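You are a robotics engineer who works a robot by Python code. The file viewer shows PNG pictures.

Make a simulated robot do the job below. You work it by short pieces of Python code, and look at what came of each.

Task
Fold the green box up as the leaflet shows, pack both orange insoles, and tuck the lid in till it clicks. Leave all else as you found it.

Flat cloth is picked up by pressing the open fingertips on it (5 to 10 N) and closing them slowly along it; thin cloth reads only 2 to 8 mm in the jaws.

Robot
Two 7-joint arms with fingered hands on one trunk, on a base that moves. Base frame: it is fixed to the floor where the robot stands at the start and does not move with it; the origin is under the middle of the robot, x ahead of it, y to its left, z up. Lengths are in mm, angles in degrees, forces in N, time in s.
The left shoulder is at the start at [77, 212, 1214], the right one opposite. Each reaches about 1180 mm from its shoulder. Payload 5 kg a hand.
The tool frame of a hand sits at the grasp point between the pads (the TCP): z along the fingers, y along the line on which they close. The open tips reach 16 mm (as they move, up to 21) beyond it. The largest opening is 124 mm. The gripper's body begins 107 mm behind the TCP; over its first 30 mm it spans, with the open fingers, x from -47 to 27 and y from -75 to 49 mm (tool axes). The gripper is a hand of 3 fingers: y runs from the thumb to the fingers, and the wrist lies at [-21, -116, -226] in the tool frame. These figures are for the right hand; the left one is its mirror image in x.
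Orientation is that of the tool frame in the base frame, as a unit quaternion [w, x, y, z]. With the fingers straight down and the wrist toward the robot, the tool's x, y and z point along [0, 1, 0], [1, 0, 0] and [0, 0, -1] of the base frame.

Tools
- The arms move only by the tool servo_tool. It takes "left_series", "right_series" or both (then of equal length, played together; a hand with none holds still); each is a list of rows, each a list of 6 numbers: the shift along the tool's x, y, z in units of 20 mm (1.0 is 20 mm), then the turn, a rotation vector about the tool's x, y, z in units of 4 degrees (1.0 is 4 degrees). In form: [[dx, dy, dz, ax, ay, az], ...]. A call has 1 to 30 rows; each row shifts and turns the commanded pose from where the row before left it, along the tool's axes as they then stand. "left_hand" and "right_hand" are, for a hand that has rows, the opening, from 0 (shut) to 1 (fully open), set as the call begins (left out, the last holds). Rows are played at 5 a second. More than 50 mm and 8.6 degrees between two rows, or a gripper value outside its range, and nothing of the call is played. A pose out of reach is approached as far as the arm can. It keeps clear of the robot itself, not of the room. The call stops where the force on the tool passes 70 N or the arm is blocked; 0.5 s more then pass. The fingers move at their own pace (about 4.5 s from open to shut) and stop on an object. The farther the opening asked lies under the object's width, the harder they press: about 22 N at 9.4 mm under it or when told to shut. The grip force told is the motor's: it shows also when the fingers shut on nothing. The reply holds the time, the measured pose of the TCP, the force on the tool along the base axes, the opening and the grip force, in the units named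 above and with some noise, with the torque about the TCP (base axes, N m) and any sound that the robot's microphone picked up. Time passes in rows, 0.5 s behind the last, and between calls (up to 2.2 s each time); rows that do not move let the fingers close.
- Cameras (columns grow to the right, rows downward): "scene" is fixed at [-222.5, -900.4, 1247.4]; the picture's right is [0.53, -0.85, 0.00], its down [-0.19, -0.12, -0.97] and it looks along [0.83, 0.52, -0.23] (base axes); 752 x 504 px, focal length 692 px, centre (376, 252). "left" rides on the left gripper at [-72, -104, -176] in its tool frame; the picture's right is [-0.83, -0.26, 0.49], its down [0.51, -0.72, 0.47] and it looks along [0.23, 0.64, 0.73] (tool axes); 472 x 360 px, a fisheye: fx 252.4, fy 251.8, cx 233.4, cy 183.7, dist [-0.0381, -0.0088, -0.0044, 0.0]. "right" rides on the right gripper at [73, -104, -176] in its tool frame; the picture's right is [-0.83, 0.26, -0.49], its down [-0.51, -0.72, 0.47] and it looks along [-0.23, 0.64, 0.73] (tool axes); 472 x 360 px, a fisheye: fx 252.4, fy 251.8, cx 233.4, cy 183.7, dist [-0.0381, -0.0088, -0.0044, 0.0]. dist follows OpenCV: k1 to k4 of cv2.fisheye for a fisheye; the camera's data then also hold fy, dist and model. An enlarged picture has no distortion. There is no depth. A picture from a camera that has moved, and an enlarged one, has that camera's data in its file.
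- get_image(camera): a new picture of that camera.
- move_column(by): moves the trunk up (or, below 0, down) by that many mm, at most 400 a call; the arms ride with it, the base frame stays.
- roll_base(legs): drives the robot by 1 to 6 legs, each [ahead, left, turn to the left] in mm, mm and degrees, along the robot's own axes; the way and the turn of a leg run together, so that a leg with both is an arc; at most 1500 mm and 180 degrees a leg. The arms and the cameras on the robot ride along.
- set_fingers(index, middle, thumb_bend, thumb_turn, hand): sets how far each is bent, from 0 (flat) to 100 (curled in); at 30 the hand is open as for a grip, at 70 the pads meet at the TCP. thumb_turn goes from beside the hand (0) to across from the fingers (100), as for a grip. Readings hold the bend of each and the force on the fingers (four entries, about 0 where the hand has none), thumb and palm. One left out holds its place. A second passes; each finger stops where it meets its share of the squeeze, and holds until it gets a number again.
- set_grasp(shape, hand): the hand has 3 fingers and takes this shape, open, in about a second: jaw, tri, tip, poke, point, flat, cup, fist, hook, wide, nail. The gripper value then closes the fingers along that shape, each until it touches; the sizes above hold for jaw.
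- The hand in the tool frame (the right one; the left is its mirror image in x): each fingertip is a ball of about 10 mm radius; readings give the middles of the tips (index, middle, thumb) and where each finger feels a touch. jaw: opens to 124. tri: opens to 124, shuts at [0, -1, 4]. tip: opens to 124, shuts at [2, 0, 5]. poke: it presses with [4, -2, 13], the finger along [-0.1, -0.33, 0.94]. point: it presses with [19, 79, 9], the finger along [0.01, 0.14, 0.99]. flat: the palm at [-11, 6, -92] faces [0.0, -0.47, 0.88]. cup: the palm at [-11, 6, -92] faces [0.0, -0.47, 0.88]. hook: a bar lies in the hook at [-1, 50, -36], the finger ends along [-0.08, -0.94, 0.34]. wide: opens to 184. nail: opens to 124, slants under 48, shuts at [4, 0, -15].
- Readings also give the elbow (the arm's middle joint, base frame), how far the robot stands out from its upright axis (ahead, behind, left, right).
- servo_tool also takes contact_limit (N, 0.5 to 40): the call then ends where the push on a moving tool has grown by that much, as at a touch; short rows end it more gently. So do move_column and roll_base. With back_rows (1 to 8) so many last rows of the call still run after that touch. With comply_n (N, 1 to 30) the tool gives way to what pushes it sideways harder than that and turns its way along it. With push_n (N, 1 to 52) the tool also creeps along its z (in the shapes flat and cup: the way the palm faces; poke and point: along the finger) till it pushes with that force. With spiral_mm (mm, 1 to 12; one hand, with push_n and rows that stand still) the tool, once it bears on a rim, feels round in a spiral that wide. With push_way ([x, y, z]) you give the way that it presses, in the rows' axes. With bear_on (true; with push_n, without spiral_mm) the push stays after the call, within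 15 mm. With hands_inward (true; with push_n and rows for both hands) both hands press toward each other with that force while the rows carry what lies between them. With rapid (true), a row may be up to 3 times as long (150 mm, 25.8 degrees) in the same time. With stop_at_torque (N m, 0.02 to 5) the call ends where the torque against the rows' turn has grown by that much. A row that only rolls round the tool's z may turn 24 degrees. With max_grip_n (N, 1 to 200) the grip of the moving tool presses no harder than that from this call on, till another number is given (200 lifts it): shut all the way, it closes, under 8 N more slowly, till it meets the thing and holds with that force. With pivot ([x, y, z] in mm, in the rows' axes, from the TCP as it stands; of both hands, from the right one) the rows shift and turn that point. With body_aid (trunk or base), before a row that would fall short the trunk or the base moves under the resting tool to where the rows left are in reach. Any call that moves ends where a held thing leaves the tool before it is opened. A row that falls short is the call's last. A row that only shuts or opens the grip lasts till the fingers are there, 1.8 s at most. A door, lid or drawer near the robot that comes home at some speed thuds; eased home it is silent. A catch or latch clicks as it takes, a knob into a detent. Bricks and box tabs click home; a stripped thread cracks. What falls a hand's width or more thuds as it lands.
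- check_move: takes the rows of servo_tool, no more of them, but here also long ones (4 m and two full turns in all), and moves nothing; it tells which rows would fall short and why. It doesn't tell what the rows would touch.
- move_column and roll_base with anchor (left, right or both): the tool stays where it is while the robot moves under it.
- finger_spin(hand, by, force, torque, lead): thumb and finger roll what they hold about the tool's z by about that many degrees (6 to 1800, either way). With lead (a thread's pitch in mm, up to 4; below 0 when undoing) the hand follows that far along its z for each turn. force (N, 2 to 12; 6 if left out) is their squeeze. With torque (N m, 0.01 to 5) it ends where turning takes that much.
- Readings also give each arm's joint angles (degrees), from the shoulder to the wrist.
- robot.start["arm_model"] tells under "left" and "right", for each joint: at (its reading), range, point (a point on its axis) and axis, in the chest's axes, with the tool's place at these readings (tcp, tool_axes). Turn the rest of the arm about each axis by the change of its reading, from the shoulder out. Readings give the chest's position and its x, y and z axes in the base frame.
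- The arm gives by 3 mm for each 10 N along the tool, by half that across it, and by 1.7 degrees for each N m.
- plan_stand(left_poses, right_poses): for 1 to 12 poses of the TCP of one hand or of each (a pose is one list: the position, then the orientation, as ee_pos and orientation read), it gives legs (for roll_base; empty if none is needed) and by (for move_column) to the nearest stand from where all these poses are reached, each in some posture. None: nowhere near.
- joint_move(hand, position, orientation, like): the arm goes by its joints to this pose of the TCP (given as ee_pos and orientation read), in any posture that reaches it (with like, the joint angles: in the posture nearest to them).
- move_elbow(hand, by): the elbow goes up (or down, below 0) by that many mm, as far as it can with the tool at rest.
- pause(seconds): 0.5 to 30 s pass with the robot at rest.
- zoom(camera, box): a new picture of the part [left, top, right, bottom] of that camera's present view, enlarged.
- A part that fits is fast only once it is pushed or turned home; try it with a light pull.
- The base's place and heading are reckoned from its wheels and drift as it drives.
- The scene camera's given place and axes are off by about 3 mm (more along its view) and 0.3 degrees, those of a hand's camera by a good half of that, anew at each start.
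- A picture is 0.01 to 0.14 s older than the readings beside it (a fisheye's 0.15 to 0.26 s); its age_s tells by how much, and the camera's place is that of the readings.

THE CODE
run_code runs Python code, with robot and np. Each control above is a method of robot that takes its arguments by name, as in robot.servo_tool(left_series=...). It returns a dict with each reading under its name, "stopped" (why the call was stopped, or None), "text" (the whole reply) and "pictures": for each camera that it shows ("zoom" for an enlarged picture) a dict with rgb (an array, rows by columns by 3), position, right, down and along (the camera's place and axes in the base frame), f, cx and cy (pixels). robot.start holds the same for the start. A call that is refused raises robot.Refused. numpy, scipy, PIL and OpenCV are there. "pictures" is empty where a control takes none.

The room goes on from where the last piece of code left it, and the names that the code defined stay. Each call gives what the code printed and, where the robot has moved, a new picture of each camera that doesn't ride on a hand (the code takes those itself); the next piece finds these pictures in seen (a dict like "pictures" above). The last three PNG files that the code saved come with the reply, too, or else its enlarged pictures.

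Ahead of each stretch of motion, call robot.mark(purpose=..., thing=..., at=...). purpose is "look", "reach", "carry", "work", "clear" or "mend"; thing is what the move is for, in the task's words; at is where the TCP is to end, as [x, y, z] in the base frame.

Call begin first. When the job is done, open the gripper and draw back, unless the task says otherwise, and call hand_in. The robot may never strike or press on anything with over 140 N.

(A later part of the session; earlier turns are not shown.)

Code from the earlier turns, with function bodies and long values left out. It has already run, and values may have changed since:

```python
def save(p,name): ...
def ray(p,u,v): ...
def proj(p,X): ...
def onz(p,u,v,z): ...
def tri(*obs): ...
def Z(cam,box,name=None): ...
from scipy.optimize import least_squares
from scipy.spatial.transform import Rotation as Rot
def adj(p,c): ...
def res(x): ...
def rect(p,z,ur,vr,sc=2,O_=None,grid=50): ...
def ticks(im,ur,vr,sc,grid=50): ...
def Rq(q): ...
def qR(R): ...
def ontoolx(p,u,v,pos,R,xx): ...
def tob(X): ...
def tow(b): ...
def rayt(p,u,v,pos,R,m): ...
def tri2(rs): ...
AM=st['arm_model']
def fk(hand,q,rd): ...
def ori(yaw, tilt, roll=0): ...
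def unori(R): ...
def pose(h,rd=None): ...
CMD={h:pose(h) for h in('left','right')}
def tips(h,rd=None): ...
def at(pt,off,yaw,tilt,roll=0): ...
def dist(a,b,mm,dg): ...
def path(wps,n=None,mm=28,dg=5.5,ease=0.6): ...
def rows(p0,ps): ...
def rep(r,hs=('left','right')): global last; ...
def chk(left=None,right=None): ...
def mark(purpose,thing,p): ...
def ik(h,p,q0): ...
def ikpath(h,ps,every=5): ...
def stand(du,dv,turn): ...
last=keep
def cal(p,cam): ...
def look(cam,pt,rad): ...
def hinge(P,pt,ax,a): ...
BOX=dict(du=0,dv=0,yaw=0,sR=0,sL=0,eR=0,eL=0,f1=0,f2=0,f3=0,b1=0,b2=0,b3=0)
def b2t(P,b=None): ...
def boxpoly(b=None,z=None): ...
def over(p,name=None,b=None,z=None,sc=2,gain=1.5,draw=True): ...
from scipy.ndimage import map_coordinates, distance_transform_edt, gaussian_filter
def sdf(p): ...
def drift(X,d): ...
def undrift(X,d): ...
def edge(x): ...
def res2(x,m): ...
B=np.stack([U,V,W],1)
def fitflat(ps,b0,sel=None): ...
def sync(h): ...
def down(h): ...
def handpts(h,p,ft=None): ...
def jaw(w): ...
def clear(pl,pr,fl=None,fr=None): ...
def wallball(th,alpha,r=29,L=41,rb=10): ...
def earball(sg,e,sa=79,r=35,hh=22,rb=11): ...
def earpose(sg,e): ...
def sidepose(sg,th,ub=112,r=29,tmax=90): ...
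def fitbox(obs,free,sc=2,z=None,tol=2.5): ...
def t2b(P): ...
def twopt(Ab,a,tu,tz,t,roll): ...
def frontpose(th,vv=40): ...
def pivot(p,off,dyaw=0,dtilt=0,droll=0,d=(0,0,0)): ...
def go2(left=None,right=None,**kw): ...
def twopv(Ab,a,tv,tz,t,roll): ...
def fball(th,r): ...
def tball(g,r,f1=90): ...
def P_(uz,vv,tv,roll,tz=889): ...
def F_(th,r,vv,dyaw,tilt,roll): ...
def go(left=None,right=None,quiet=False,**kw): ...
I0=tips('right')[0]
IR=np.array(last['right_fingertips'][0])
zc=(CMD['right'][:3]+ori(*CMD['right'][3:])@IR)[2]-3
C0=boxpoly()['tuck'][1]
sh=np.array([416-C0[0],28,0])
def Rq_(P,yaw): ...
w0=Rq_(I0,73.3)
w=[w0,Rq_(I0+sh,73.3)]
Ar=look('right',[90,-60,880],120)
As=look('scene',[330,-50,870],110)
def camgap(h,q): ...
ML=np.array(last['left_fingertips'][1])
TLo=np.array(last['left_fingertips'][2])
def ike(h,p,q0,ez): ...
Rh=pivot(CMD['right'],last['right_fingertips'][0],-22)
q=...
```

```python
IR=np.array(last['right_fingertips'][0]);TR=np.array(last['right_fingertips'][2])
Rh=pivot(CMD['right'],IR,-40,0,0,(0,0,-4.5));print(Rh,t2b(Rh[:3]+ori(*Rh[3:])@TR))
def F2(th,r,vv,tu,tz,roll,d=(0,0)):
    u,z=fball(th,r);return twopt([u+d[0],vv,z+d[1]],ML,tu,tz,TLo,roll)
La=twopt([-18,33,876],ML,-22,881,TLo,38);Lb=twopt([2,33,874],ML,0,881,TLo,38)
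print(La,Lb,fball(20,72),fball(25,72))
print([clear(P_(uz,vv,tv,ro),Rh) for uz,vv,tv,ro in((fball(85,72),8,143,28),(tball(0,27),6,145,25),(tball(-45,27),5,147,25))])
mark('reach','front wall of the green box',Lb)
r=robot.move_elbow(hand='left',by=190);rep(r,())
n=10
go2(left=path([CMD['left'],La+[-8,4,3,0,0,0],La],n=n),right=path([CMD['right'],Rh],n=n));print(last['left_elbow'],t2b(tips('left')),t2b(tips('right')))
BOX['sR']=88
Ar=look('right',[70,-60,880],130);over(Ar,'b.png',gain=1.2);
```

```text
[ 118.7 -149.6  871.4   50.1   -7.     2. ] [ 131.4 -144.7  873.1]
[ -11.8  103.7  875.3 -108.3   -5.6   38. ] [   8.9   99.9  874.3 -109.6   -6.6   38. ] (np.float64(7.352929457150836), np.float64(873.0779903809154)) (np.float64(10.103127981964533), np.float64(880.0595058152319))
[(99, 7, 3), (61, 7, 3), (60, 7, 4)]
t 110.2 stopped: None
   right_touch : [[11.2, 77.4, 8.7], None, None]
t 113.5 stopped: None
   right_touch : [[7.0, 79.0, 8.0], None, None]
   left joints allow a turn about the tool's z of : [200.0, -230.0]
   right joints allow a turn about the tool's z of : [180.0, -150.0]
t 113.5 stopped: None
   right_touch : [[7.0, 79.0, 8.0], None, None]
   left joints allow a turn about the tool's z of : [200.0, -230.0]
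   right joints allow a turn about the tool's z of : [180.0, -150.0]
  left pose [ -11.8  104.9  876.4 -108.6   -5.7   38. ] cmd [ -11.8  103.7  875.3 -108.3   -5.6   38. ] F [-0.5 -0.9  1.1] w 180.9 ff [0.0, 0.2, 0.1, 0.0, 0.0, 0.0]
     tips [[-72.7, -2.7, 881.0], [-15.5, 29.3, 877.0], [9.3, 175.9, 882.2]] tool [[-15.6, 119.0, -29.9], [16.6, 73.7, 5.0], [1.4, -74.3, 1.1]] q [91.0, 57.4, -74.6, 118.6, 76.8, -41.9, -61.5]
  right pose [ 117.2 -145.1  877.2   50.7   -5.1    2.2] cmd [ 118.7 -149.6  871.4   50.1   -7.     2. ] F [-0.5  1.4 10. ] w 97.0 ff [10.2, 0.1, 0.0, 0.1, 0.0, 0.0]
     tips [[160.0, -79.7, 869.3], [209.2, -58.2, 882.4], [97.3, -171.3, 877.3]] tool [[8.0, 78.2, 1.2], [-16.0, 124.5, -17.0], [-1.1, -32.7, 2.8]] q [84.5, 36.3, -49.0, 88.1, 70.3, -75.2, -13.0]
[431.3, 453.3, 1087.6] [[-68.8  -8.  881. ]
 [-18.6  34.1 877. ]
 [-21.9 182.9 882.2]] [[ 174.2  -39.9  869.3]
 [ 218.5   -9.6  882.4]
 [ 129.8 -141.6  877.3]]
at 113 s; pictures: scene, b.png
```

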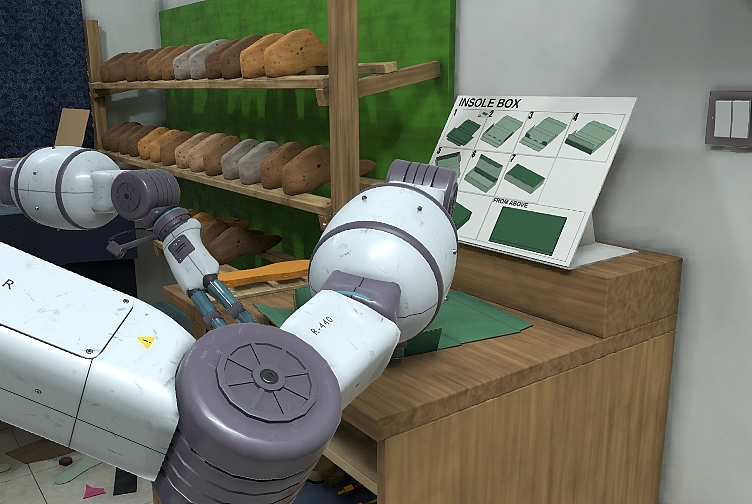

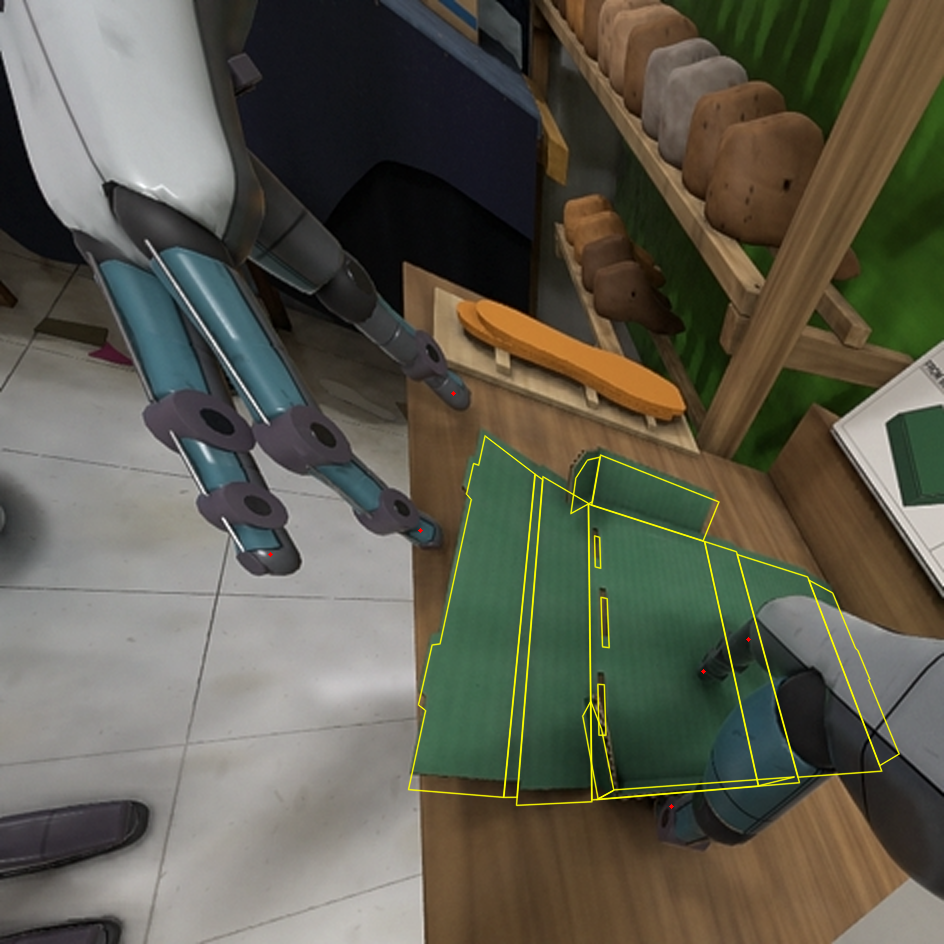

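```python
mark('work','right side wall of the green box',CMD['right'])
r=robot.set_fingers(hand='right',thumb_bend=71);rep(r,('right',));print(last['right_bend'])
Ar=look('right',[95,-35,870],80);BOX['dv']+=7;over(Ar,'b.png',gain=1.2,z=863);
A2=look('right',[70,-140,890],50);over(A2,'a.png',gain=1.2);
```

```text
t 114.8 stopped: None
   left_mean force : [0.25, -0.06, -0.02]
   right_mean force : [-4.22, -2.16, 10.91]
   right_touch : [[9.1, 76.3, 8.8], None, [7.0, -12.7, 3.3]]
  right pose [ 116.9 -150.2  878.4   50.2   -5.5    2.1] cmd [ 118.7 -149.6  871.4   50.1   -7.     2. ] F [-5.4 -7.3 12.6] w 80.2 ff [10.0, 0.0, 0.0, 0.0, 12.7, 0.0]
     tips [[158.0, -86.2, 869.4], [209.8, -64.1, 882.8], [102.2, -163.5, 876.3]] tool [[9.1, 76.0, 2.1], [-16.0, 124.5, -17.0], [2.7, -19.4, 4.1]] q [84.6, 36.5, -49.0, 88.2, 70.1, -75.6, -12.4]
[27.0, 4.0, 41.0, 99.0]
at 115 s; pictures: scene, b.png, a.png
```

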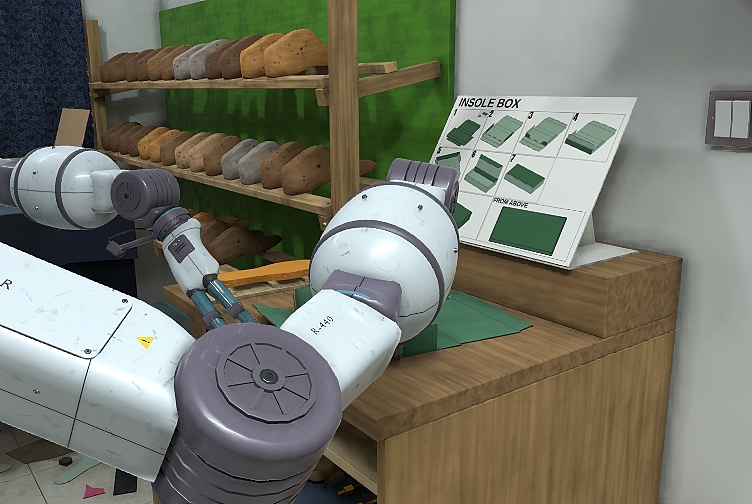

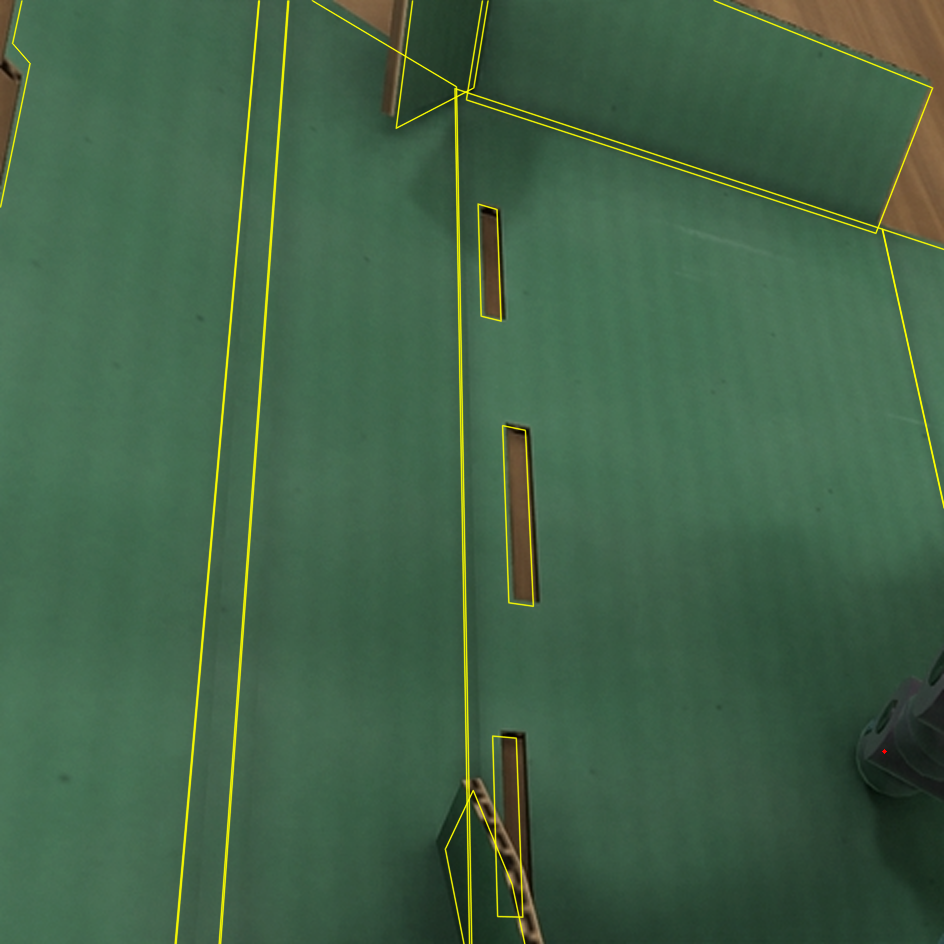

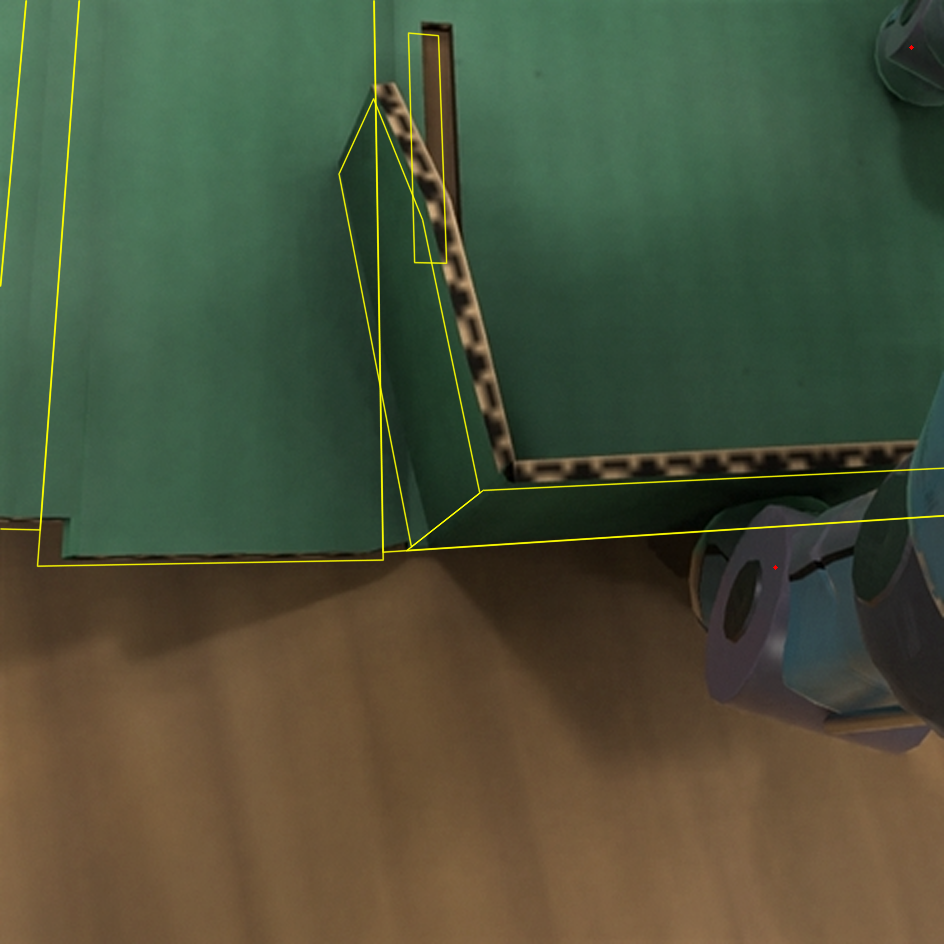

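```python
r=robot.set_fingers(hand='right',thumb_bend=65);rep(r,('right',));print(last['right_bend'])
SL=[]
for (u0,u1,v0,v1) in((95,100,-23.5,23.5),(91,95.5,55,92),(91,95.5,-62,-55)):
    for v in np.linspace(v0+2,v1-2,6): SL+=[[u0,v,863],[u1,v,863]]
    for u in np.linspace(u0+1.5,u1-1.5,3):
        SL+=[[u,v1,863]]+([[u,v0,863]] if v0!=-62 else [])
SL=np.array(SL)
def fitslots(p,rng=12,upd=True):
    sd=sdf(p)
    def ed(x):
        px=proj(p,tow(b2t(SL,dict(du=x[0],dv=x[1],yaw=x[2]))));return np.clip(map_coordinates(sd,[px[:,1],px[:,0]],order=1,cval=12),-12,12)
    x0=np.array([BOX['du'],BOX['dv'],BOX['yaw']]);best=None
    for a in(-rng,-rng/2,0,rng/2,rng):
        for b in(-rng,0,rng):
            for c in(-3,0,3):
                s=least_squares(ed,x0+[a,b,c],loss='cauchy',f_scale=2,x_scale=[1,1,.5],diff_step=None)
                if best is None or s.cost<best.cost: best=s
    print('slots',best.x,'median px',np.median(np.abs(best.fun)).round(2),'inl',(np.abs(best.fun)<2).sum(),'/',len(SL))
    if upd: BOX.update(zip(('du','dv','yaw'),best.x))
Ar=look('right',[95,-35,870],80);fitslots(Ar);over(Ar,'b.png',gain=1.2,z=863);
A2=look('right',[70,-140,890],50);over(A2,'a.png',gain=1.2);
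```

```text
t 115.6 stopped: None
   left_mean force : [0.27, 0.15, -0.01]
   right_mean force : [-4.91, -4.35, 11.92]
   right_touch : [[10.1, 79.0, 7.1], None, [9.3, -14.0, 2.3]]
  right pose [ 118.2 -151.   878.8   50.1   -5.5    2.1] cmd [ 118.7 -149.6  871.4   50.1   -7.     2. ] F [-3.1 -6.7  9.9] w 85.6 ff [11.6, 0.0, 0.1, 0.0, 2.1, 0.0]
     tips [[160.1, -85.0, 871.2], [211.2, -65.1, 883.2], [101.0, -164.8, 877.4]] tool [[9.9, 77.9, 0.5], [-16.0, 124.5, -17.0], [4.3, -21.4, 3.6]] q [84.6, 36.5, -49.0, 88.2, 70.0, -75.5, -12.4]
[26.0, 4.0, 44.0, 99.0]
slots [ -6.1 -27.  -10.1] median px 0.7 inl 51 / 51
at 116 s; pictures: scene, b.png, a.png
```

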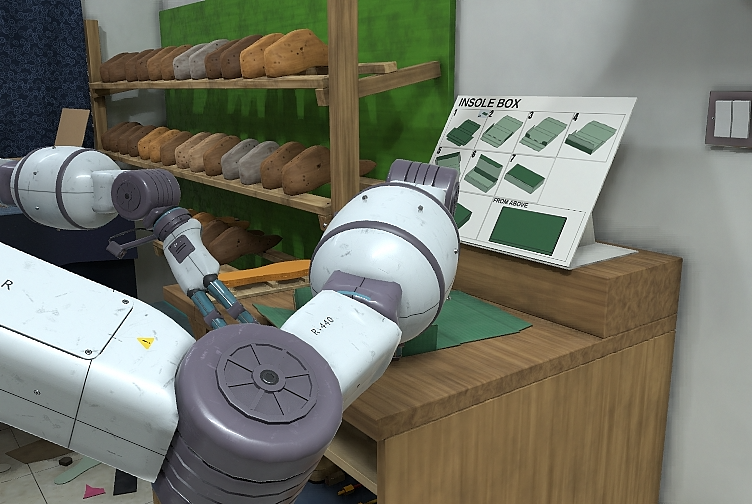

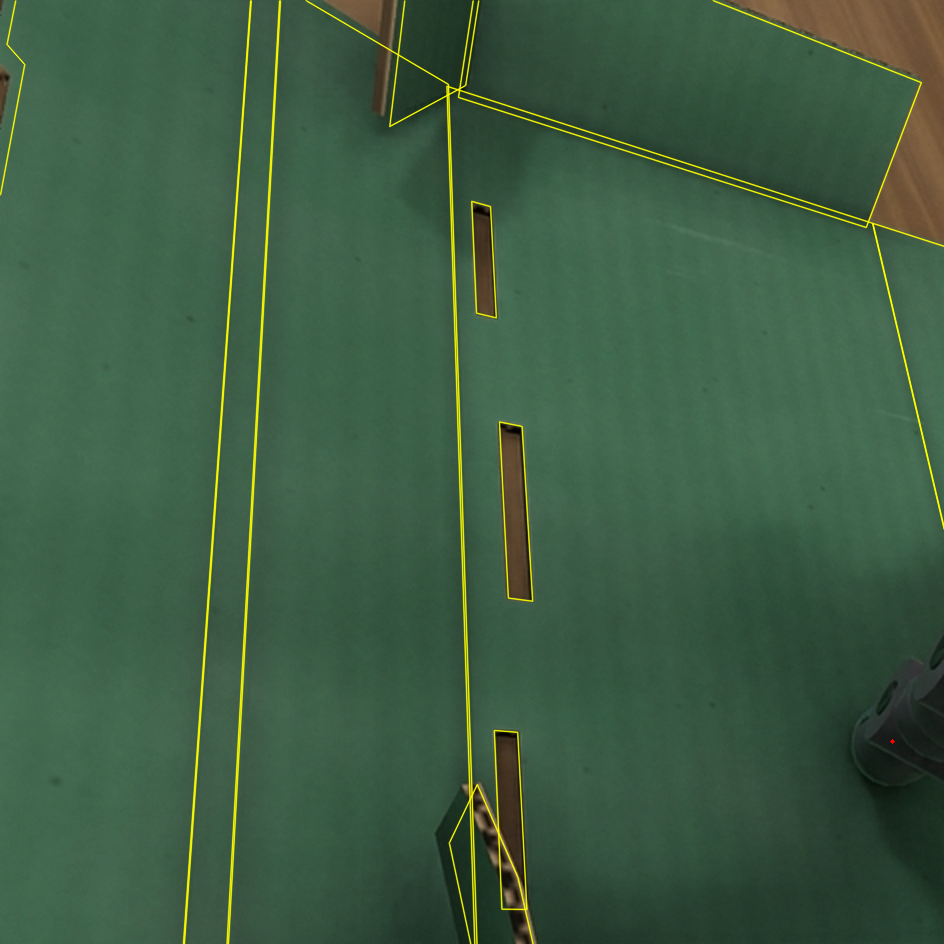

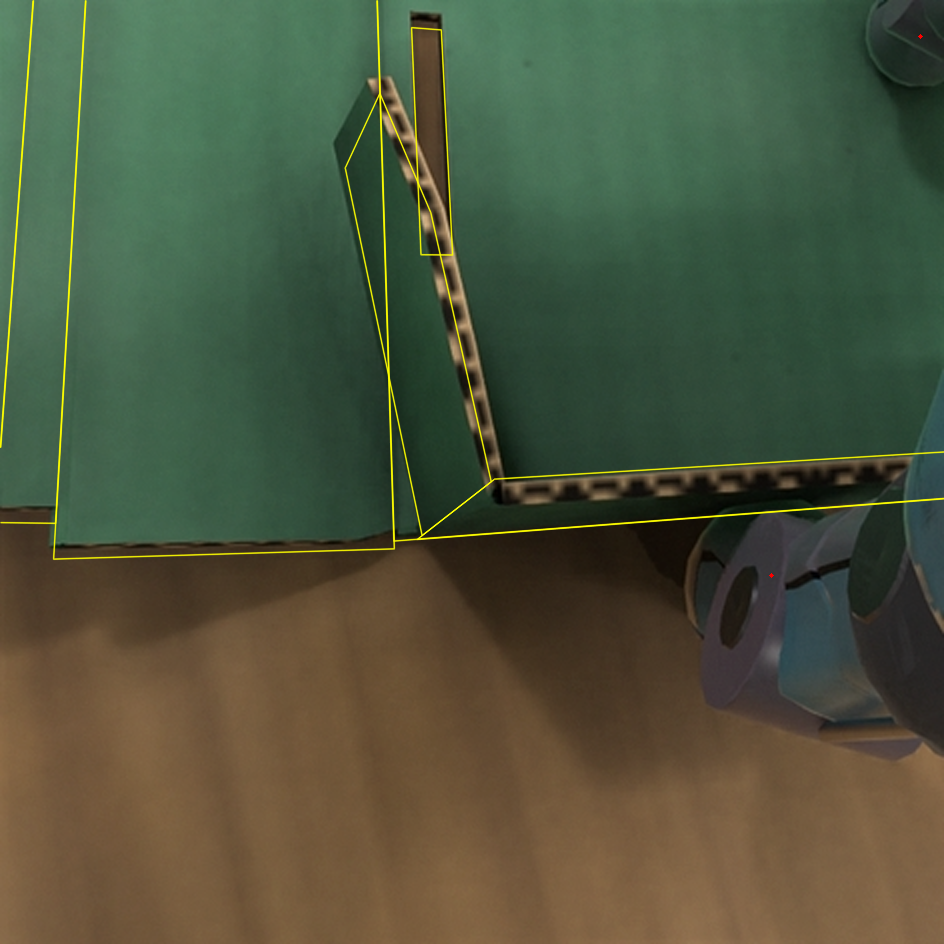

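```python
Wp=[twopt([-3,34,874],ML,-5,881,TLo,38),F2(23,71,34,9,883,38),F2(32,71,34,20,885,37),F2(44,70,34,42,887,34),F2(55,69,34,58,888,32)]
for p in Wp: print(p,t2b(p[:3]+np.array(last['left_fingertips'])@ori(*p[3:]).T).ravel())
mark('work','front wall of the green box',P_(fball(85,72),8,143,28))
go(left=path([CMD['left']]+Wp,n=13))
BOX.update(f1=50,f2=8)
Ar=look('right',[95,-35,870],80);fitslots(Ar);print(t2b(tips('left')))
A2=look('right',[70,50,890],90);over(A2,'a.png',gain=1.2);
```

```text
[   2.6  109.   874.3 -108.9   -6.6   38. ] [-53.5  -7.7 877.4  -3.   34.  874.   -5.  182.7 881. ]
[  15.7  106.7  876.6 -109.3   -6.3   38. ] [-41.3  -7.2 880.2   9.6  34.  876.6   9.  182.7 883. ]
[  24.1  105.3  883.8 -108.1   -1.2   37. ] [-36.5  -5.2 896.4  15.6  34.  888.6  20.  182.7 885. ]
[  40.4  102.2  892.1 -109.     4.7   34. ] [-27.1  -0.4 916.1  27.1  34.  902.2  42.  181.3 887. ]
[  53.4   99.2  897.8 -109.1    8.8   32. ] [-17.    2.8 930.1  37.8  34.  912.   58.  179.5 888. ]
t 118.9 stopped: None
   left_touch : [None, [23.9, 74.1, 3.1], None]
   right_touch : [[10.1, 79.1, 8.2], None, [10.2, -12.5, 2.6]]
   left joints allow a turn about the tool's z of : [180.0, -40.0]
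  left pose [  52.7   99.5  898.9 -109.8    9.    32.1] cmd [  53.4   99.2  897.8 -109.1    8.8   32. ] F [-3.6 -0.2 -1.5] w 180.9 ff [0.0, 3.1, 0.1, 0.0, 0.0, 0.0]
     tips [[-22.1, 6.6, 931.5], [35.6, 26.0, 912.4], [85.0, 165.7, 888.8]] tool [[-15.6, 119.0, -29.9], [14.7, 75.1, 5.1], [1.4, -74.3, 1.1]] q [92.0, 50.8, -69.1, 99.1, 112.1, -51.4, -91.6]
  right pose [ 118.  -150.1  878.2   50.2   -5.5    2.1] cmd [ 118.7 -149.6  871.4   50.1   -7.     2. ] F [-2.7 -5.4  9.3] w 85.4 ff [10.8, 0.0, 0.1, 0.0, 1.7, 0.1]
     tips [[160.5, -83.2, 870.9], [210.8, -64.1, 882.6], [99.8, -163.1, 876.3]] tool [[9.9, 79.0, 0.1], [-16.0, 124.5, -17.0], [5.6, -21.3, 4.2]] q [84.6, 36.5, -49.0, 88.2, 70.1, -75.6, -12.4]
slots [ -6.5 -23.8 -10.4] median px 0.6 inl 51 / 51
[[-18.4  -0.1 931.5]
 [ 34.9  29.4 912.4]
 [ 58.2 175.8 888.8]]
at 119 s; pictures: scene, a.png
```

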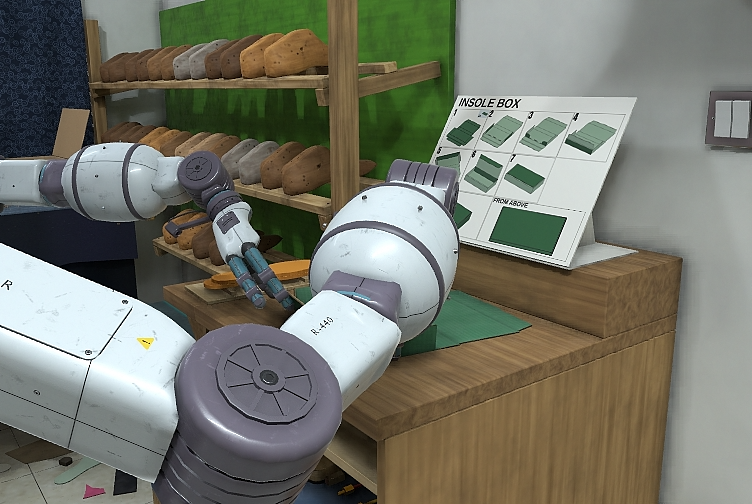

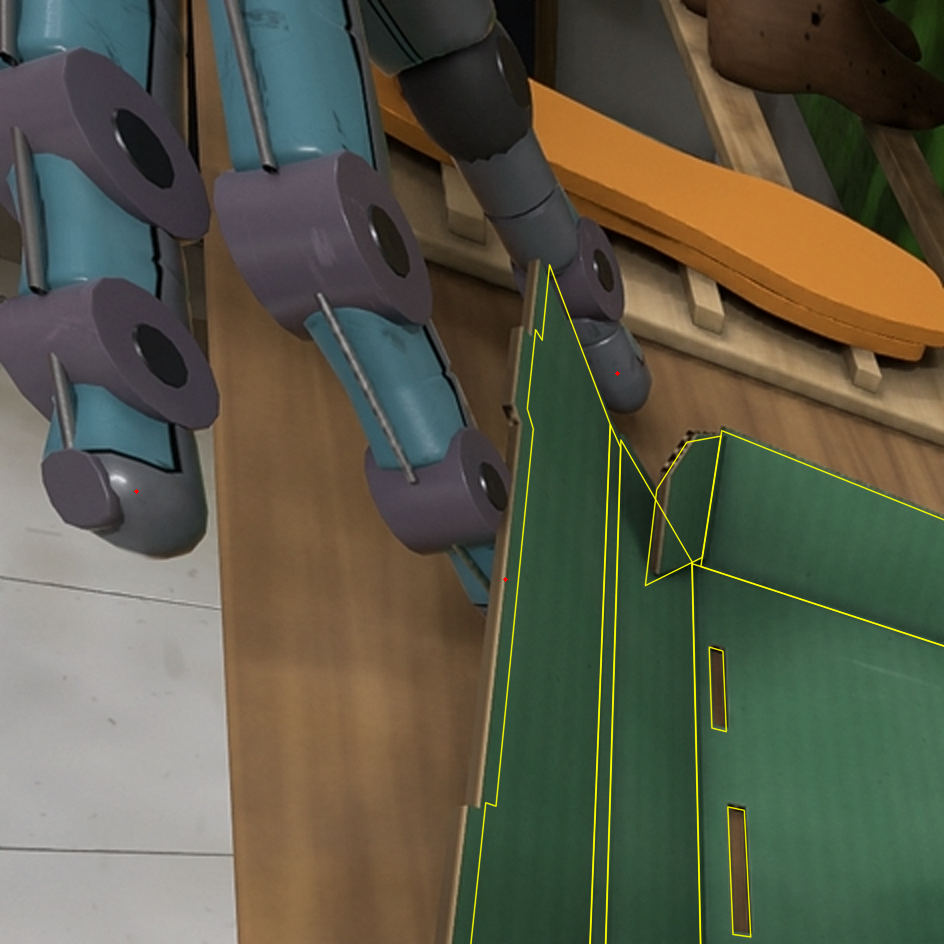

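```python
ML=np.array([15,74.5,5.1])
Wp=[F2(68,70,32,82,889,30),F2(80,70,30,108,890,28),P_(fball(83,70),18,155,28),P_(fball(86,70),5,142,27)]
for p in Wp: print(p,t2b(p[:3]+np.array(last['left_fingertips'])@ori(*p[3:]).T).ravel())
go(left=path([CMD['left']]+Wp,n=12))
BOX.update(f1=80,f2=8,sL=88,eL=85,eR=85,sR=84)
Ar=look('right',[95,-35,870],80);fitslots(Ar);print(t2b(tips('left')),t2b(tips('right')))
A2=look('right',[90,60,890],70);over(A2,'a.png',gain=1.2);A3=look('right',[70,-140,890],60);over(A3,'b.png',gain=1.2);
```

```text
[  71.9   96.7  904.2 -111.7   13.5   30. ] [ -4.6   7.1 945.6  49.6  31.5 922.4  82.  174.1 889. ]
[  90.9   89.6  908.1 -116.3   15.7   28. ] [  7.7  11.2 954.6  63.   29.5 928.6 108.  167.4 890. ]
[  91.8   77.   908.1 -115.7   16.7   28. ] [ 11.4  -0.6 956.2  66.6  17.5 929.7 110.8 155.  889. ]
[  92.5   63.6  908.7 -115.5   17.    27. ] [ 15.5 -13.6 958.1  70.2   4.5 930.6 113.6 142.  889. ]
t 121.7 stopped: None
   left_touch : [None, [22.3, 69.3, 7.2], [3.3, -65.2, 3.5]]
   right_touch : [[10.3, 79.8, 8.3], None, [11.2, -12.8, 2.5]]
   left joints allow a turn about the tool's z of : [100.0, -60.0]
  left pose [  92.8   65.9  911.6 -115.8   17.2   27.4] cmd [  92.5   63.6  908.7 -115.5   17.    27. ] F [-2.9  3.9 -0.1] w 181.9 ff [0.1, 2.7, 0.0, 0.1, 1.2, 0.1]
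     tips [[8.3, -9.7, 960.9], [68.1, 0.3, 933.1], [133.2, 125.7, 891.4]] tool [[-15.6, 119.0, -29.9], [15.5, 71.5, 5.2], [-0.1, -74.9, 0.6]] q [94.0, 40.3, -66.3, 81.8, 123.8, -67.0, -102.5]
  right pose [ 117.7 -149.5  877.6   50.2   -5.5    2.1] cmd [ 118.7 -149.6  871.4   50.1   -7.     2. ] F [-3.  -5.1  9.9] w 85.5 ff [10.8, 0.0, 0.0, 0.0, 1.6, 0.0]
     tips [[159.6, -82.0, 869.6], [210.5, -63.4, 882.0], [99.5, -162.4, 875.7]] tool [[10.7, 79.1, 0.8], [-16.0, 124.5, -17.0], [5.6, -21.3, 4.2]] q [84.6, 36.5, -49.0, 88.2, 70.1, -75.6, -12.5]
slots [ 6.3  2.2 -8.5] median px 2.14 inl 24 / 51
[[  5.4 -33.6 960.9]
 [ 63.1 -14.9 933.1]
 [108.9 118.8 891.4]] [[ 165.7  -82.8  869.6]
 [ 213.3  -56.8  882. ]
 [ 118.1 -171.2  875.7]]
at 122 s; pictures: scene, a.png, b.png
```

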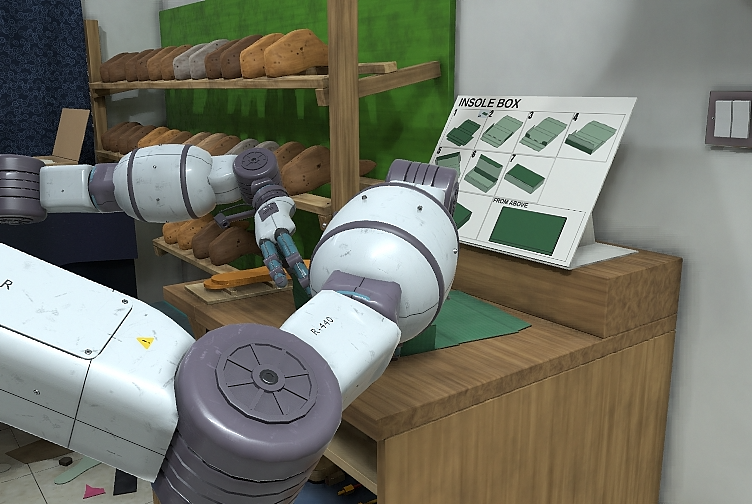

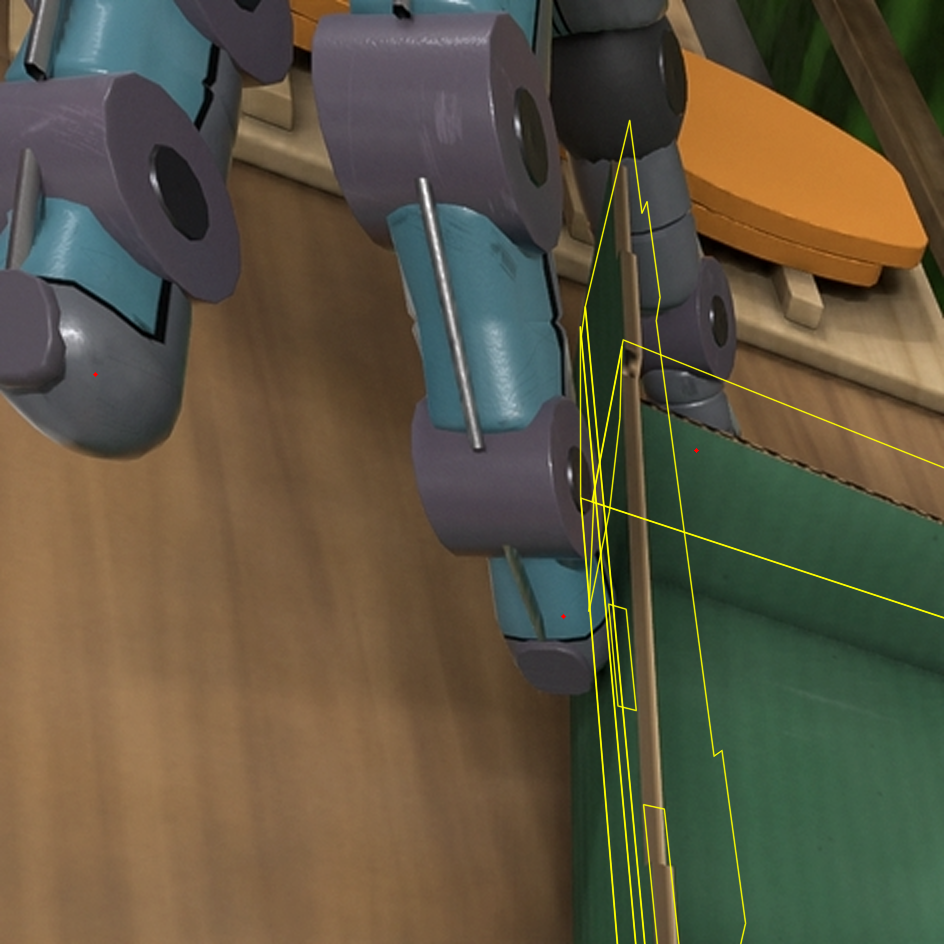

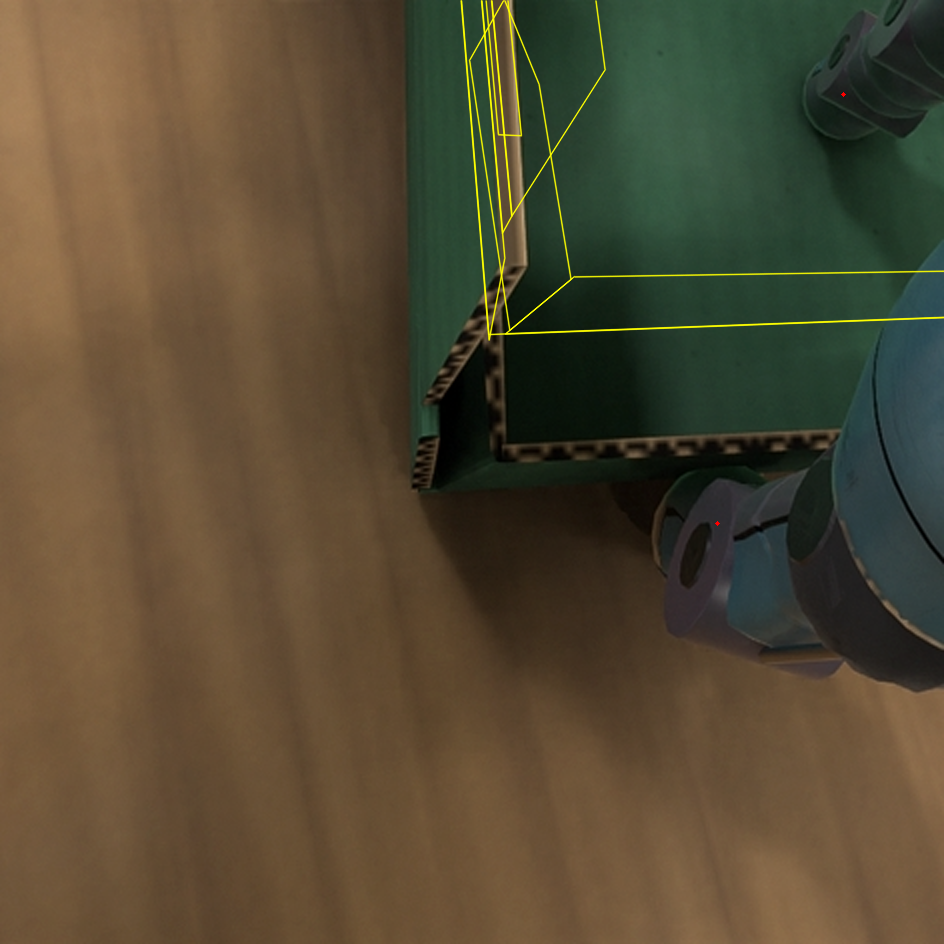

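```python
BOX.update(du=-6.5,dv=-24,yaw=-10.4,f1=75,f2=8,f3=8)
fitbox([(A3,(419,489),'front',3),(A3,(500,453),'sideR',3),(A3,(430,438),'front',2),(A3,(516,266),'inner',10),(A2,(620,165),'inner',1),(A2,(657,866),'inner',7)],['du','dv','yaw','f1','f2','sR'],tol=4)
print(t2b(tips('left')),t2b(tips('right')))
A4=look('right',[130,-20,880],130);over(A4,'a.png',gain=1.3);over(A3,'b.png',gain=1.3);over(look('left',[130,60,880],100),'c.png',gain=1.3);
```

```text
{'du': -6.3, 'dv': -24.0, 'yaw': -10.5, 'f1': 82.0, 'f2': 1.3, 'sR': 83.8} res mm [ 0.   0.2 -0.3  0.   0.3 -1.  -0.3 -0.3 -1.   1.7  0.4  0.1]
[[ 14.3 -10.7 960.9]
 [ 71.3  10.  933.1]
 [112.3 145.2 891.4]] [[ 176.3  -54.1  869.6]
 [ 223.   -26.5  882. ]
 [ 131.9 -144.2  875.7]]
at 122 s; pictures: a.png, b.png, c.png
```

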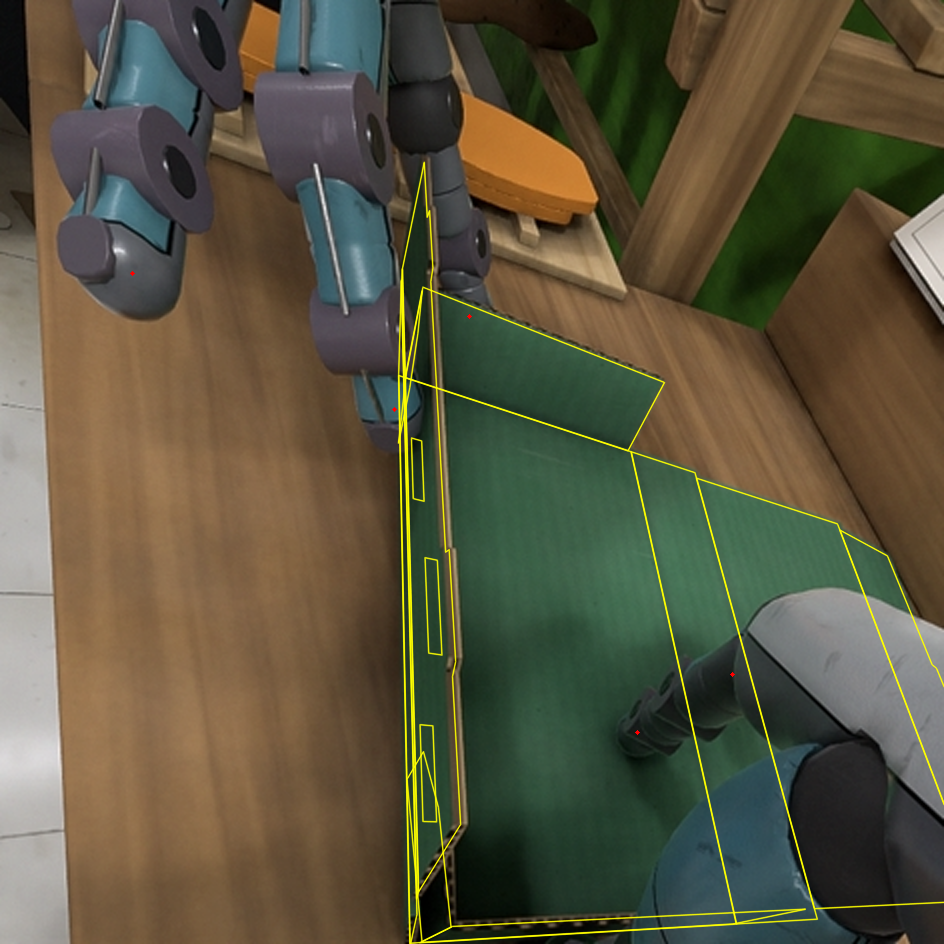

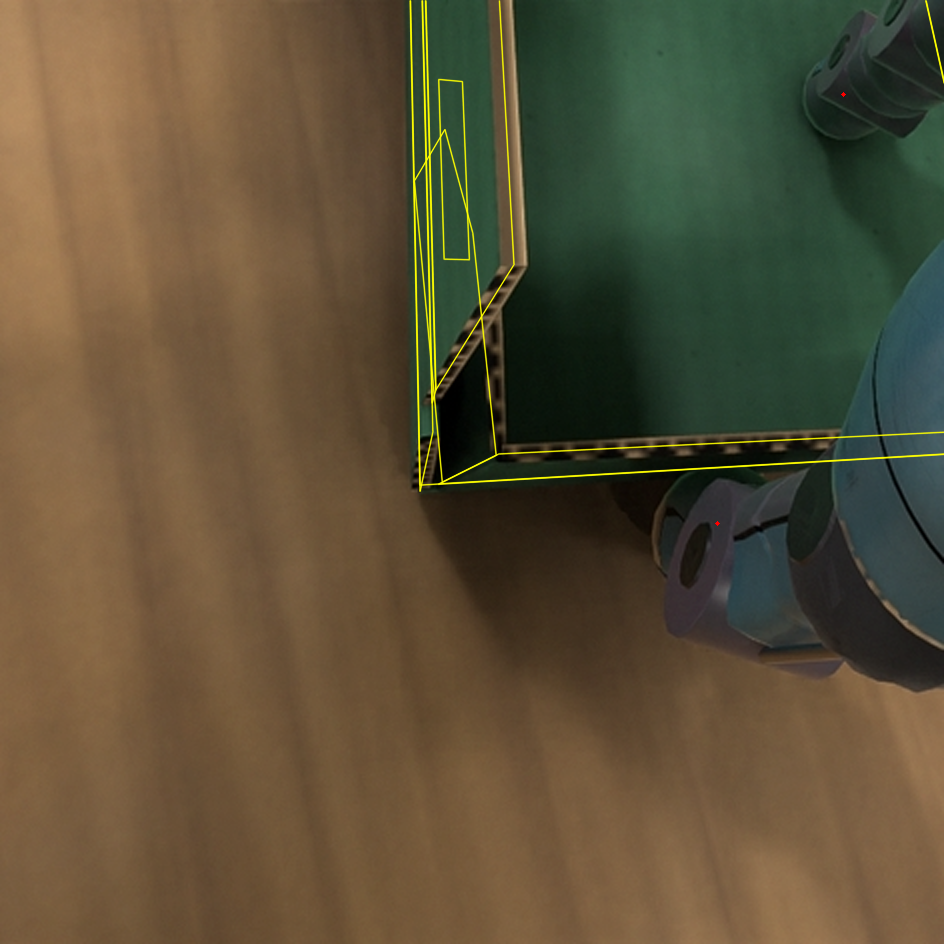

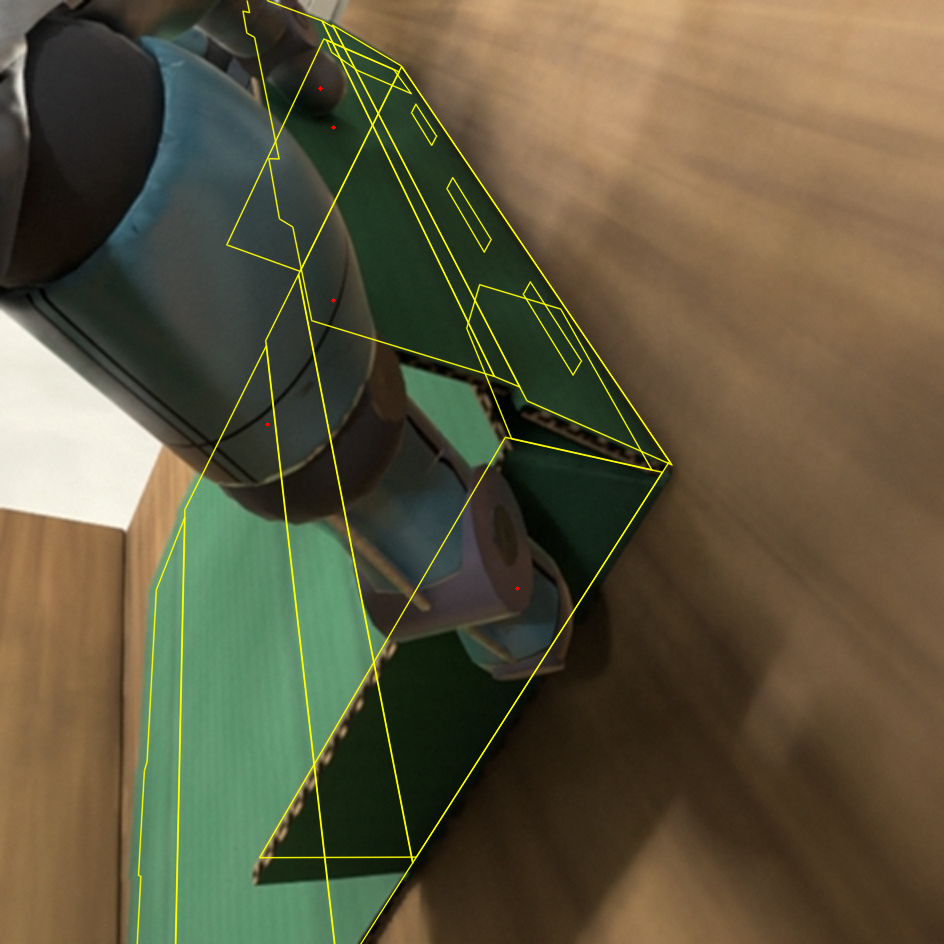

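```python
Wp=[P_(fball(86,78),5,141.5,27),P_(tball(84,31),5,141.5,25),P_(tball(60,28.5),5,141.5,21),P_(tball(35,26),5,142,16),P_(tball(10,24),4.5,143,12)]
for p in Wp: print(p,t2b(p[:3]+np.array(last['left_fingertips'])@ori(*p[3:]).T).ravel(),clear(p,pose('right')))
p1=pivot(CMD['right'],last['right_fingertips'][0],-2.2,0,0,(0,0,-1))
pl=path([CMD['left']]+Wp,n=14)
mark('work','inner front wall of the green box',Wp[-1])
go(left=pl,right=list(path([CMD['right'],p1],n=2))+[p1]*12)
BOX.update(f1=90,f2=45,f3=25,sL=88,eL=90,eR=90,sR=88)
print(t2b(tips('left')),t2b(tips('right')))
A4=look('right',[130,-20,880],130);over(A4,'a.png',gain=1.3);A3=look('right',[70,-140,890],60);over(A3,'b.png',gain=1.3);Al=look('left',[120,110,890],50);over(Al,'c.png',gain=1.5);
```

```text
[  88.3   63.6  912.6 -111.    20.6   27. ] [ 16.3 -14.9 967.8  71.5   7.6 937.8 104.2 142.5 888.5] (105, 7, 3)
[  95.3   62.2  914.1 -109.9   21.6   25. ] [ 26.7 -15.3 972.3  80.5   7.6 940.  109.7 142.5 888.6] (98, 7, 3)
[ 110.6   59.8  913.6 -113.2   20.4   21. ] [ 41.6 -13.8 972.8  94.3   7.5 937.8 126.7 142.5 888.7] (88, 7, 3)
[ 125.5   57.8  910.9 -118.2   17.4   16. ] [ 54.3 -12.6 968.2 105.9   7.5 931.  144.8 143.2 888.9] (79, 7, 3)
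[ 135.2   56.5  906.7 -121.4   13.5   12. ] [ 62.9 -14.3 959.1 113.6   7.  921.3 156.3 144.2 889. ] (73, 7, 3)
t 124.9 stopped: None
   left_touch : [None, [20.4, 79.1, 14.3], [4.1, -65.0, 0.7]]
   right_touch : [[10.2, 79.9, 8.5], None, [10.4, -13.3, 3.0]]
   left joints allow a turn about the tool's z of : [80.0, -80.0]
   right joints allow a turn about the tool's z of : [180.0, -150.0]
  left pose [ 133.5   58.3  911.2 -121.5   14.5   12.3] cmd [ 135.2   56.5  906.7 -121.4   13.5   12. ] F [-1.7  4.5  5.5] w 182.1 ff [0.0, 6.8, 0.1, 0.0, 1.1, 0.0]
     tips [[53.5, -19.0, 965.3], [104.5, -11.0, 929.3], [175.7, 117.7, 891.8]] tool [[-15.6, 119.0, -29.9], [15.1, 75.7, 3.9], [0.6, -75.4, 1.1]] q [102.0, 27.8, -71.2, 60.2, 124.0, -84.4, -99.3]
  right pose [ 116.7 -147.3  877.6   48.3   -5.2    1.9] cmd [ 116.2 -147.9  870.4   47.9   -7.     2. ] F [-3.  -6.3 11.1] w 85.6 ff [11.4, 0.1, 0.1, 0.0, 2.5, 0.0]
     tips [[160.8, -81.2, 870.0], [212.2, -64.3, 882.7], [98.9, -159.3, 875.2]] tool [[10.7, 79.1, 0.8], [-16.0, 124.5, -17.0], [5.2, -20.4, 4.4]] q [84.0, 36.7, -49.0, 89.3, 68.7, -75.0, -9.8]
[[ 60.5 -11.6 965.3]
 [109.1   5.5 929.3]
 [155.6 145.1 891.8]] [[ 177.3  -53.1  870. ]
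 [ 224.7  -27.1  882.7]
 [ 130.8 -141.2  875.2]]
at 125 s; pictures: scene, a.png, b.png, c.png
```

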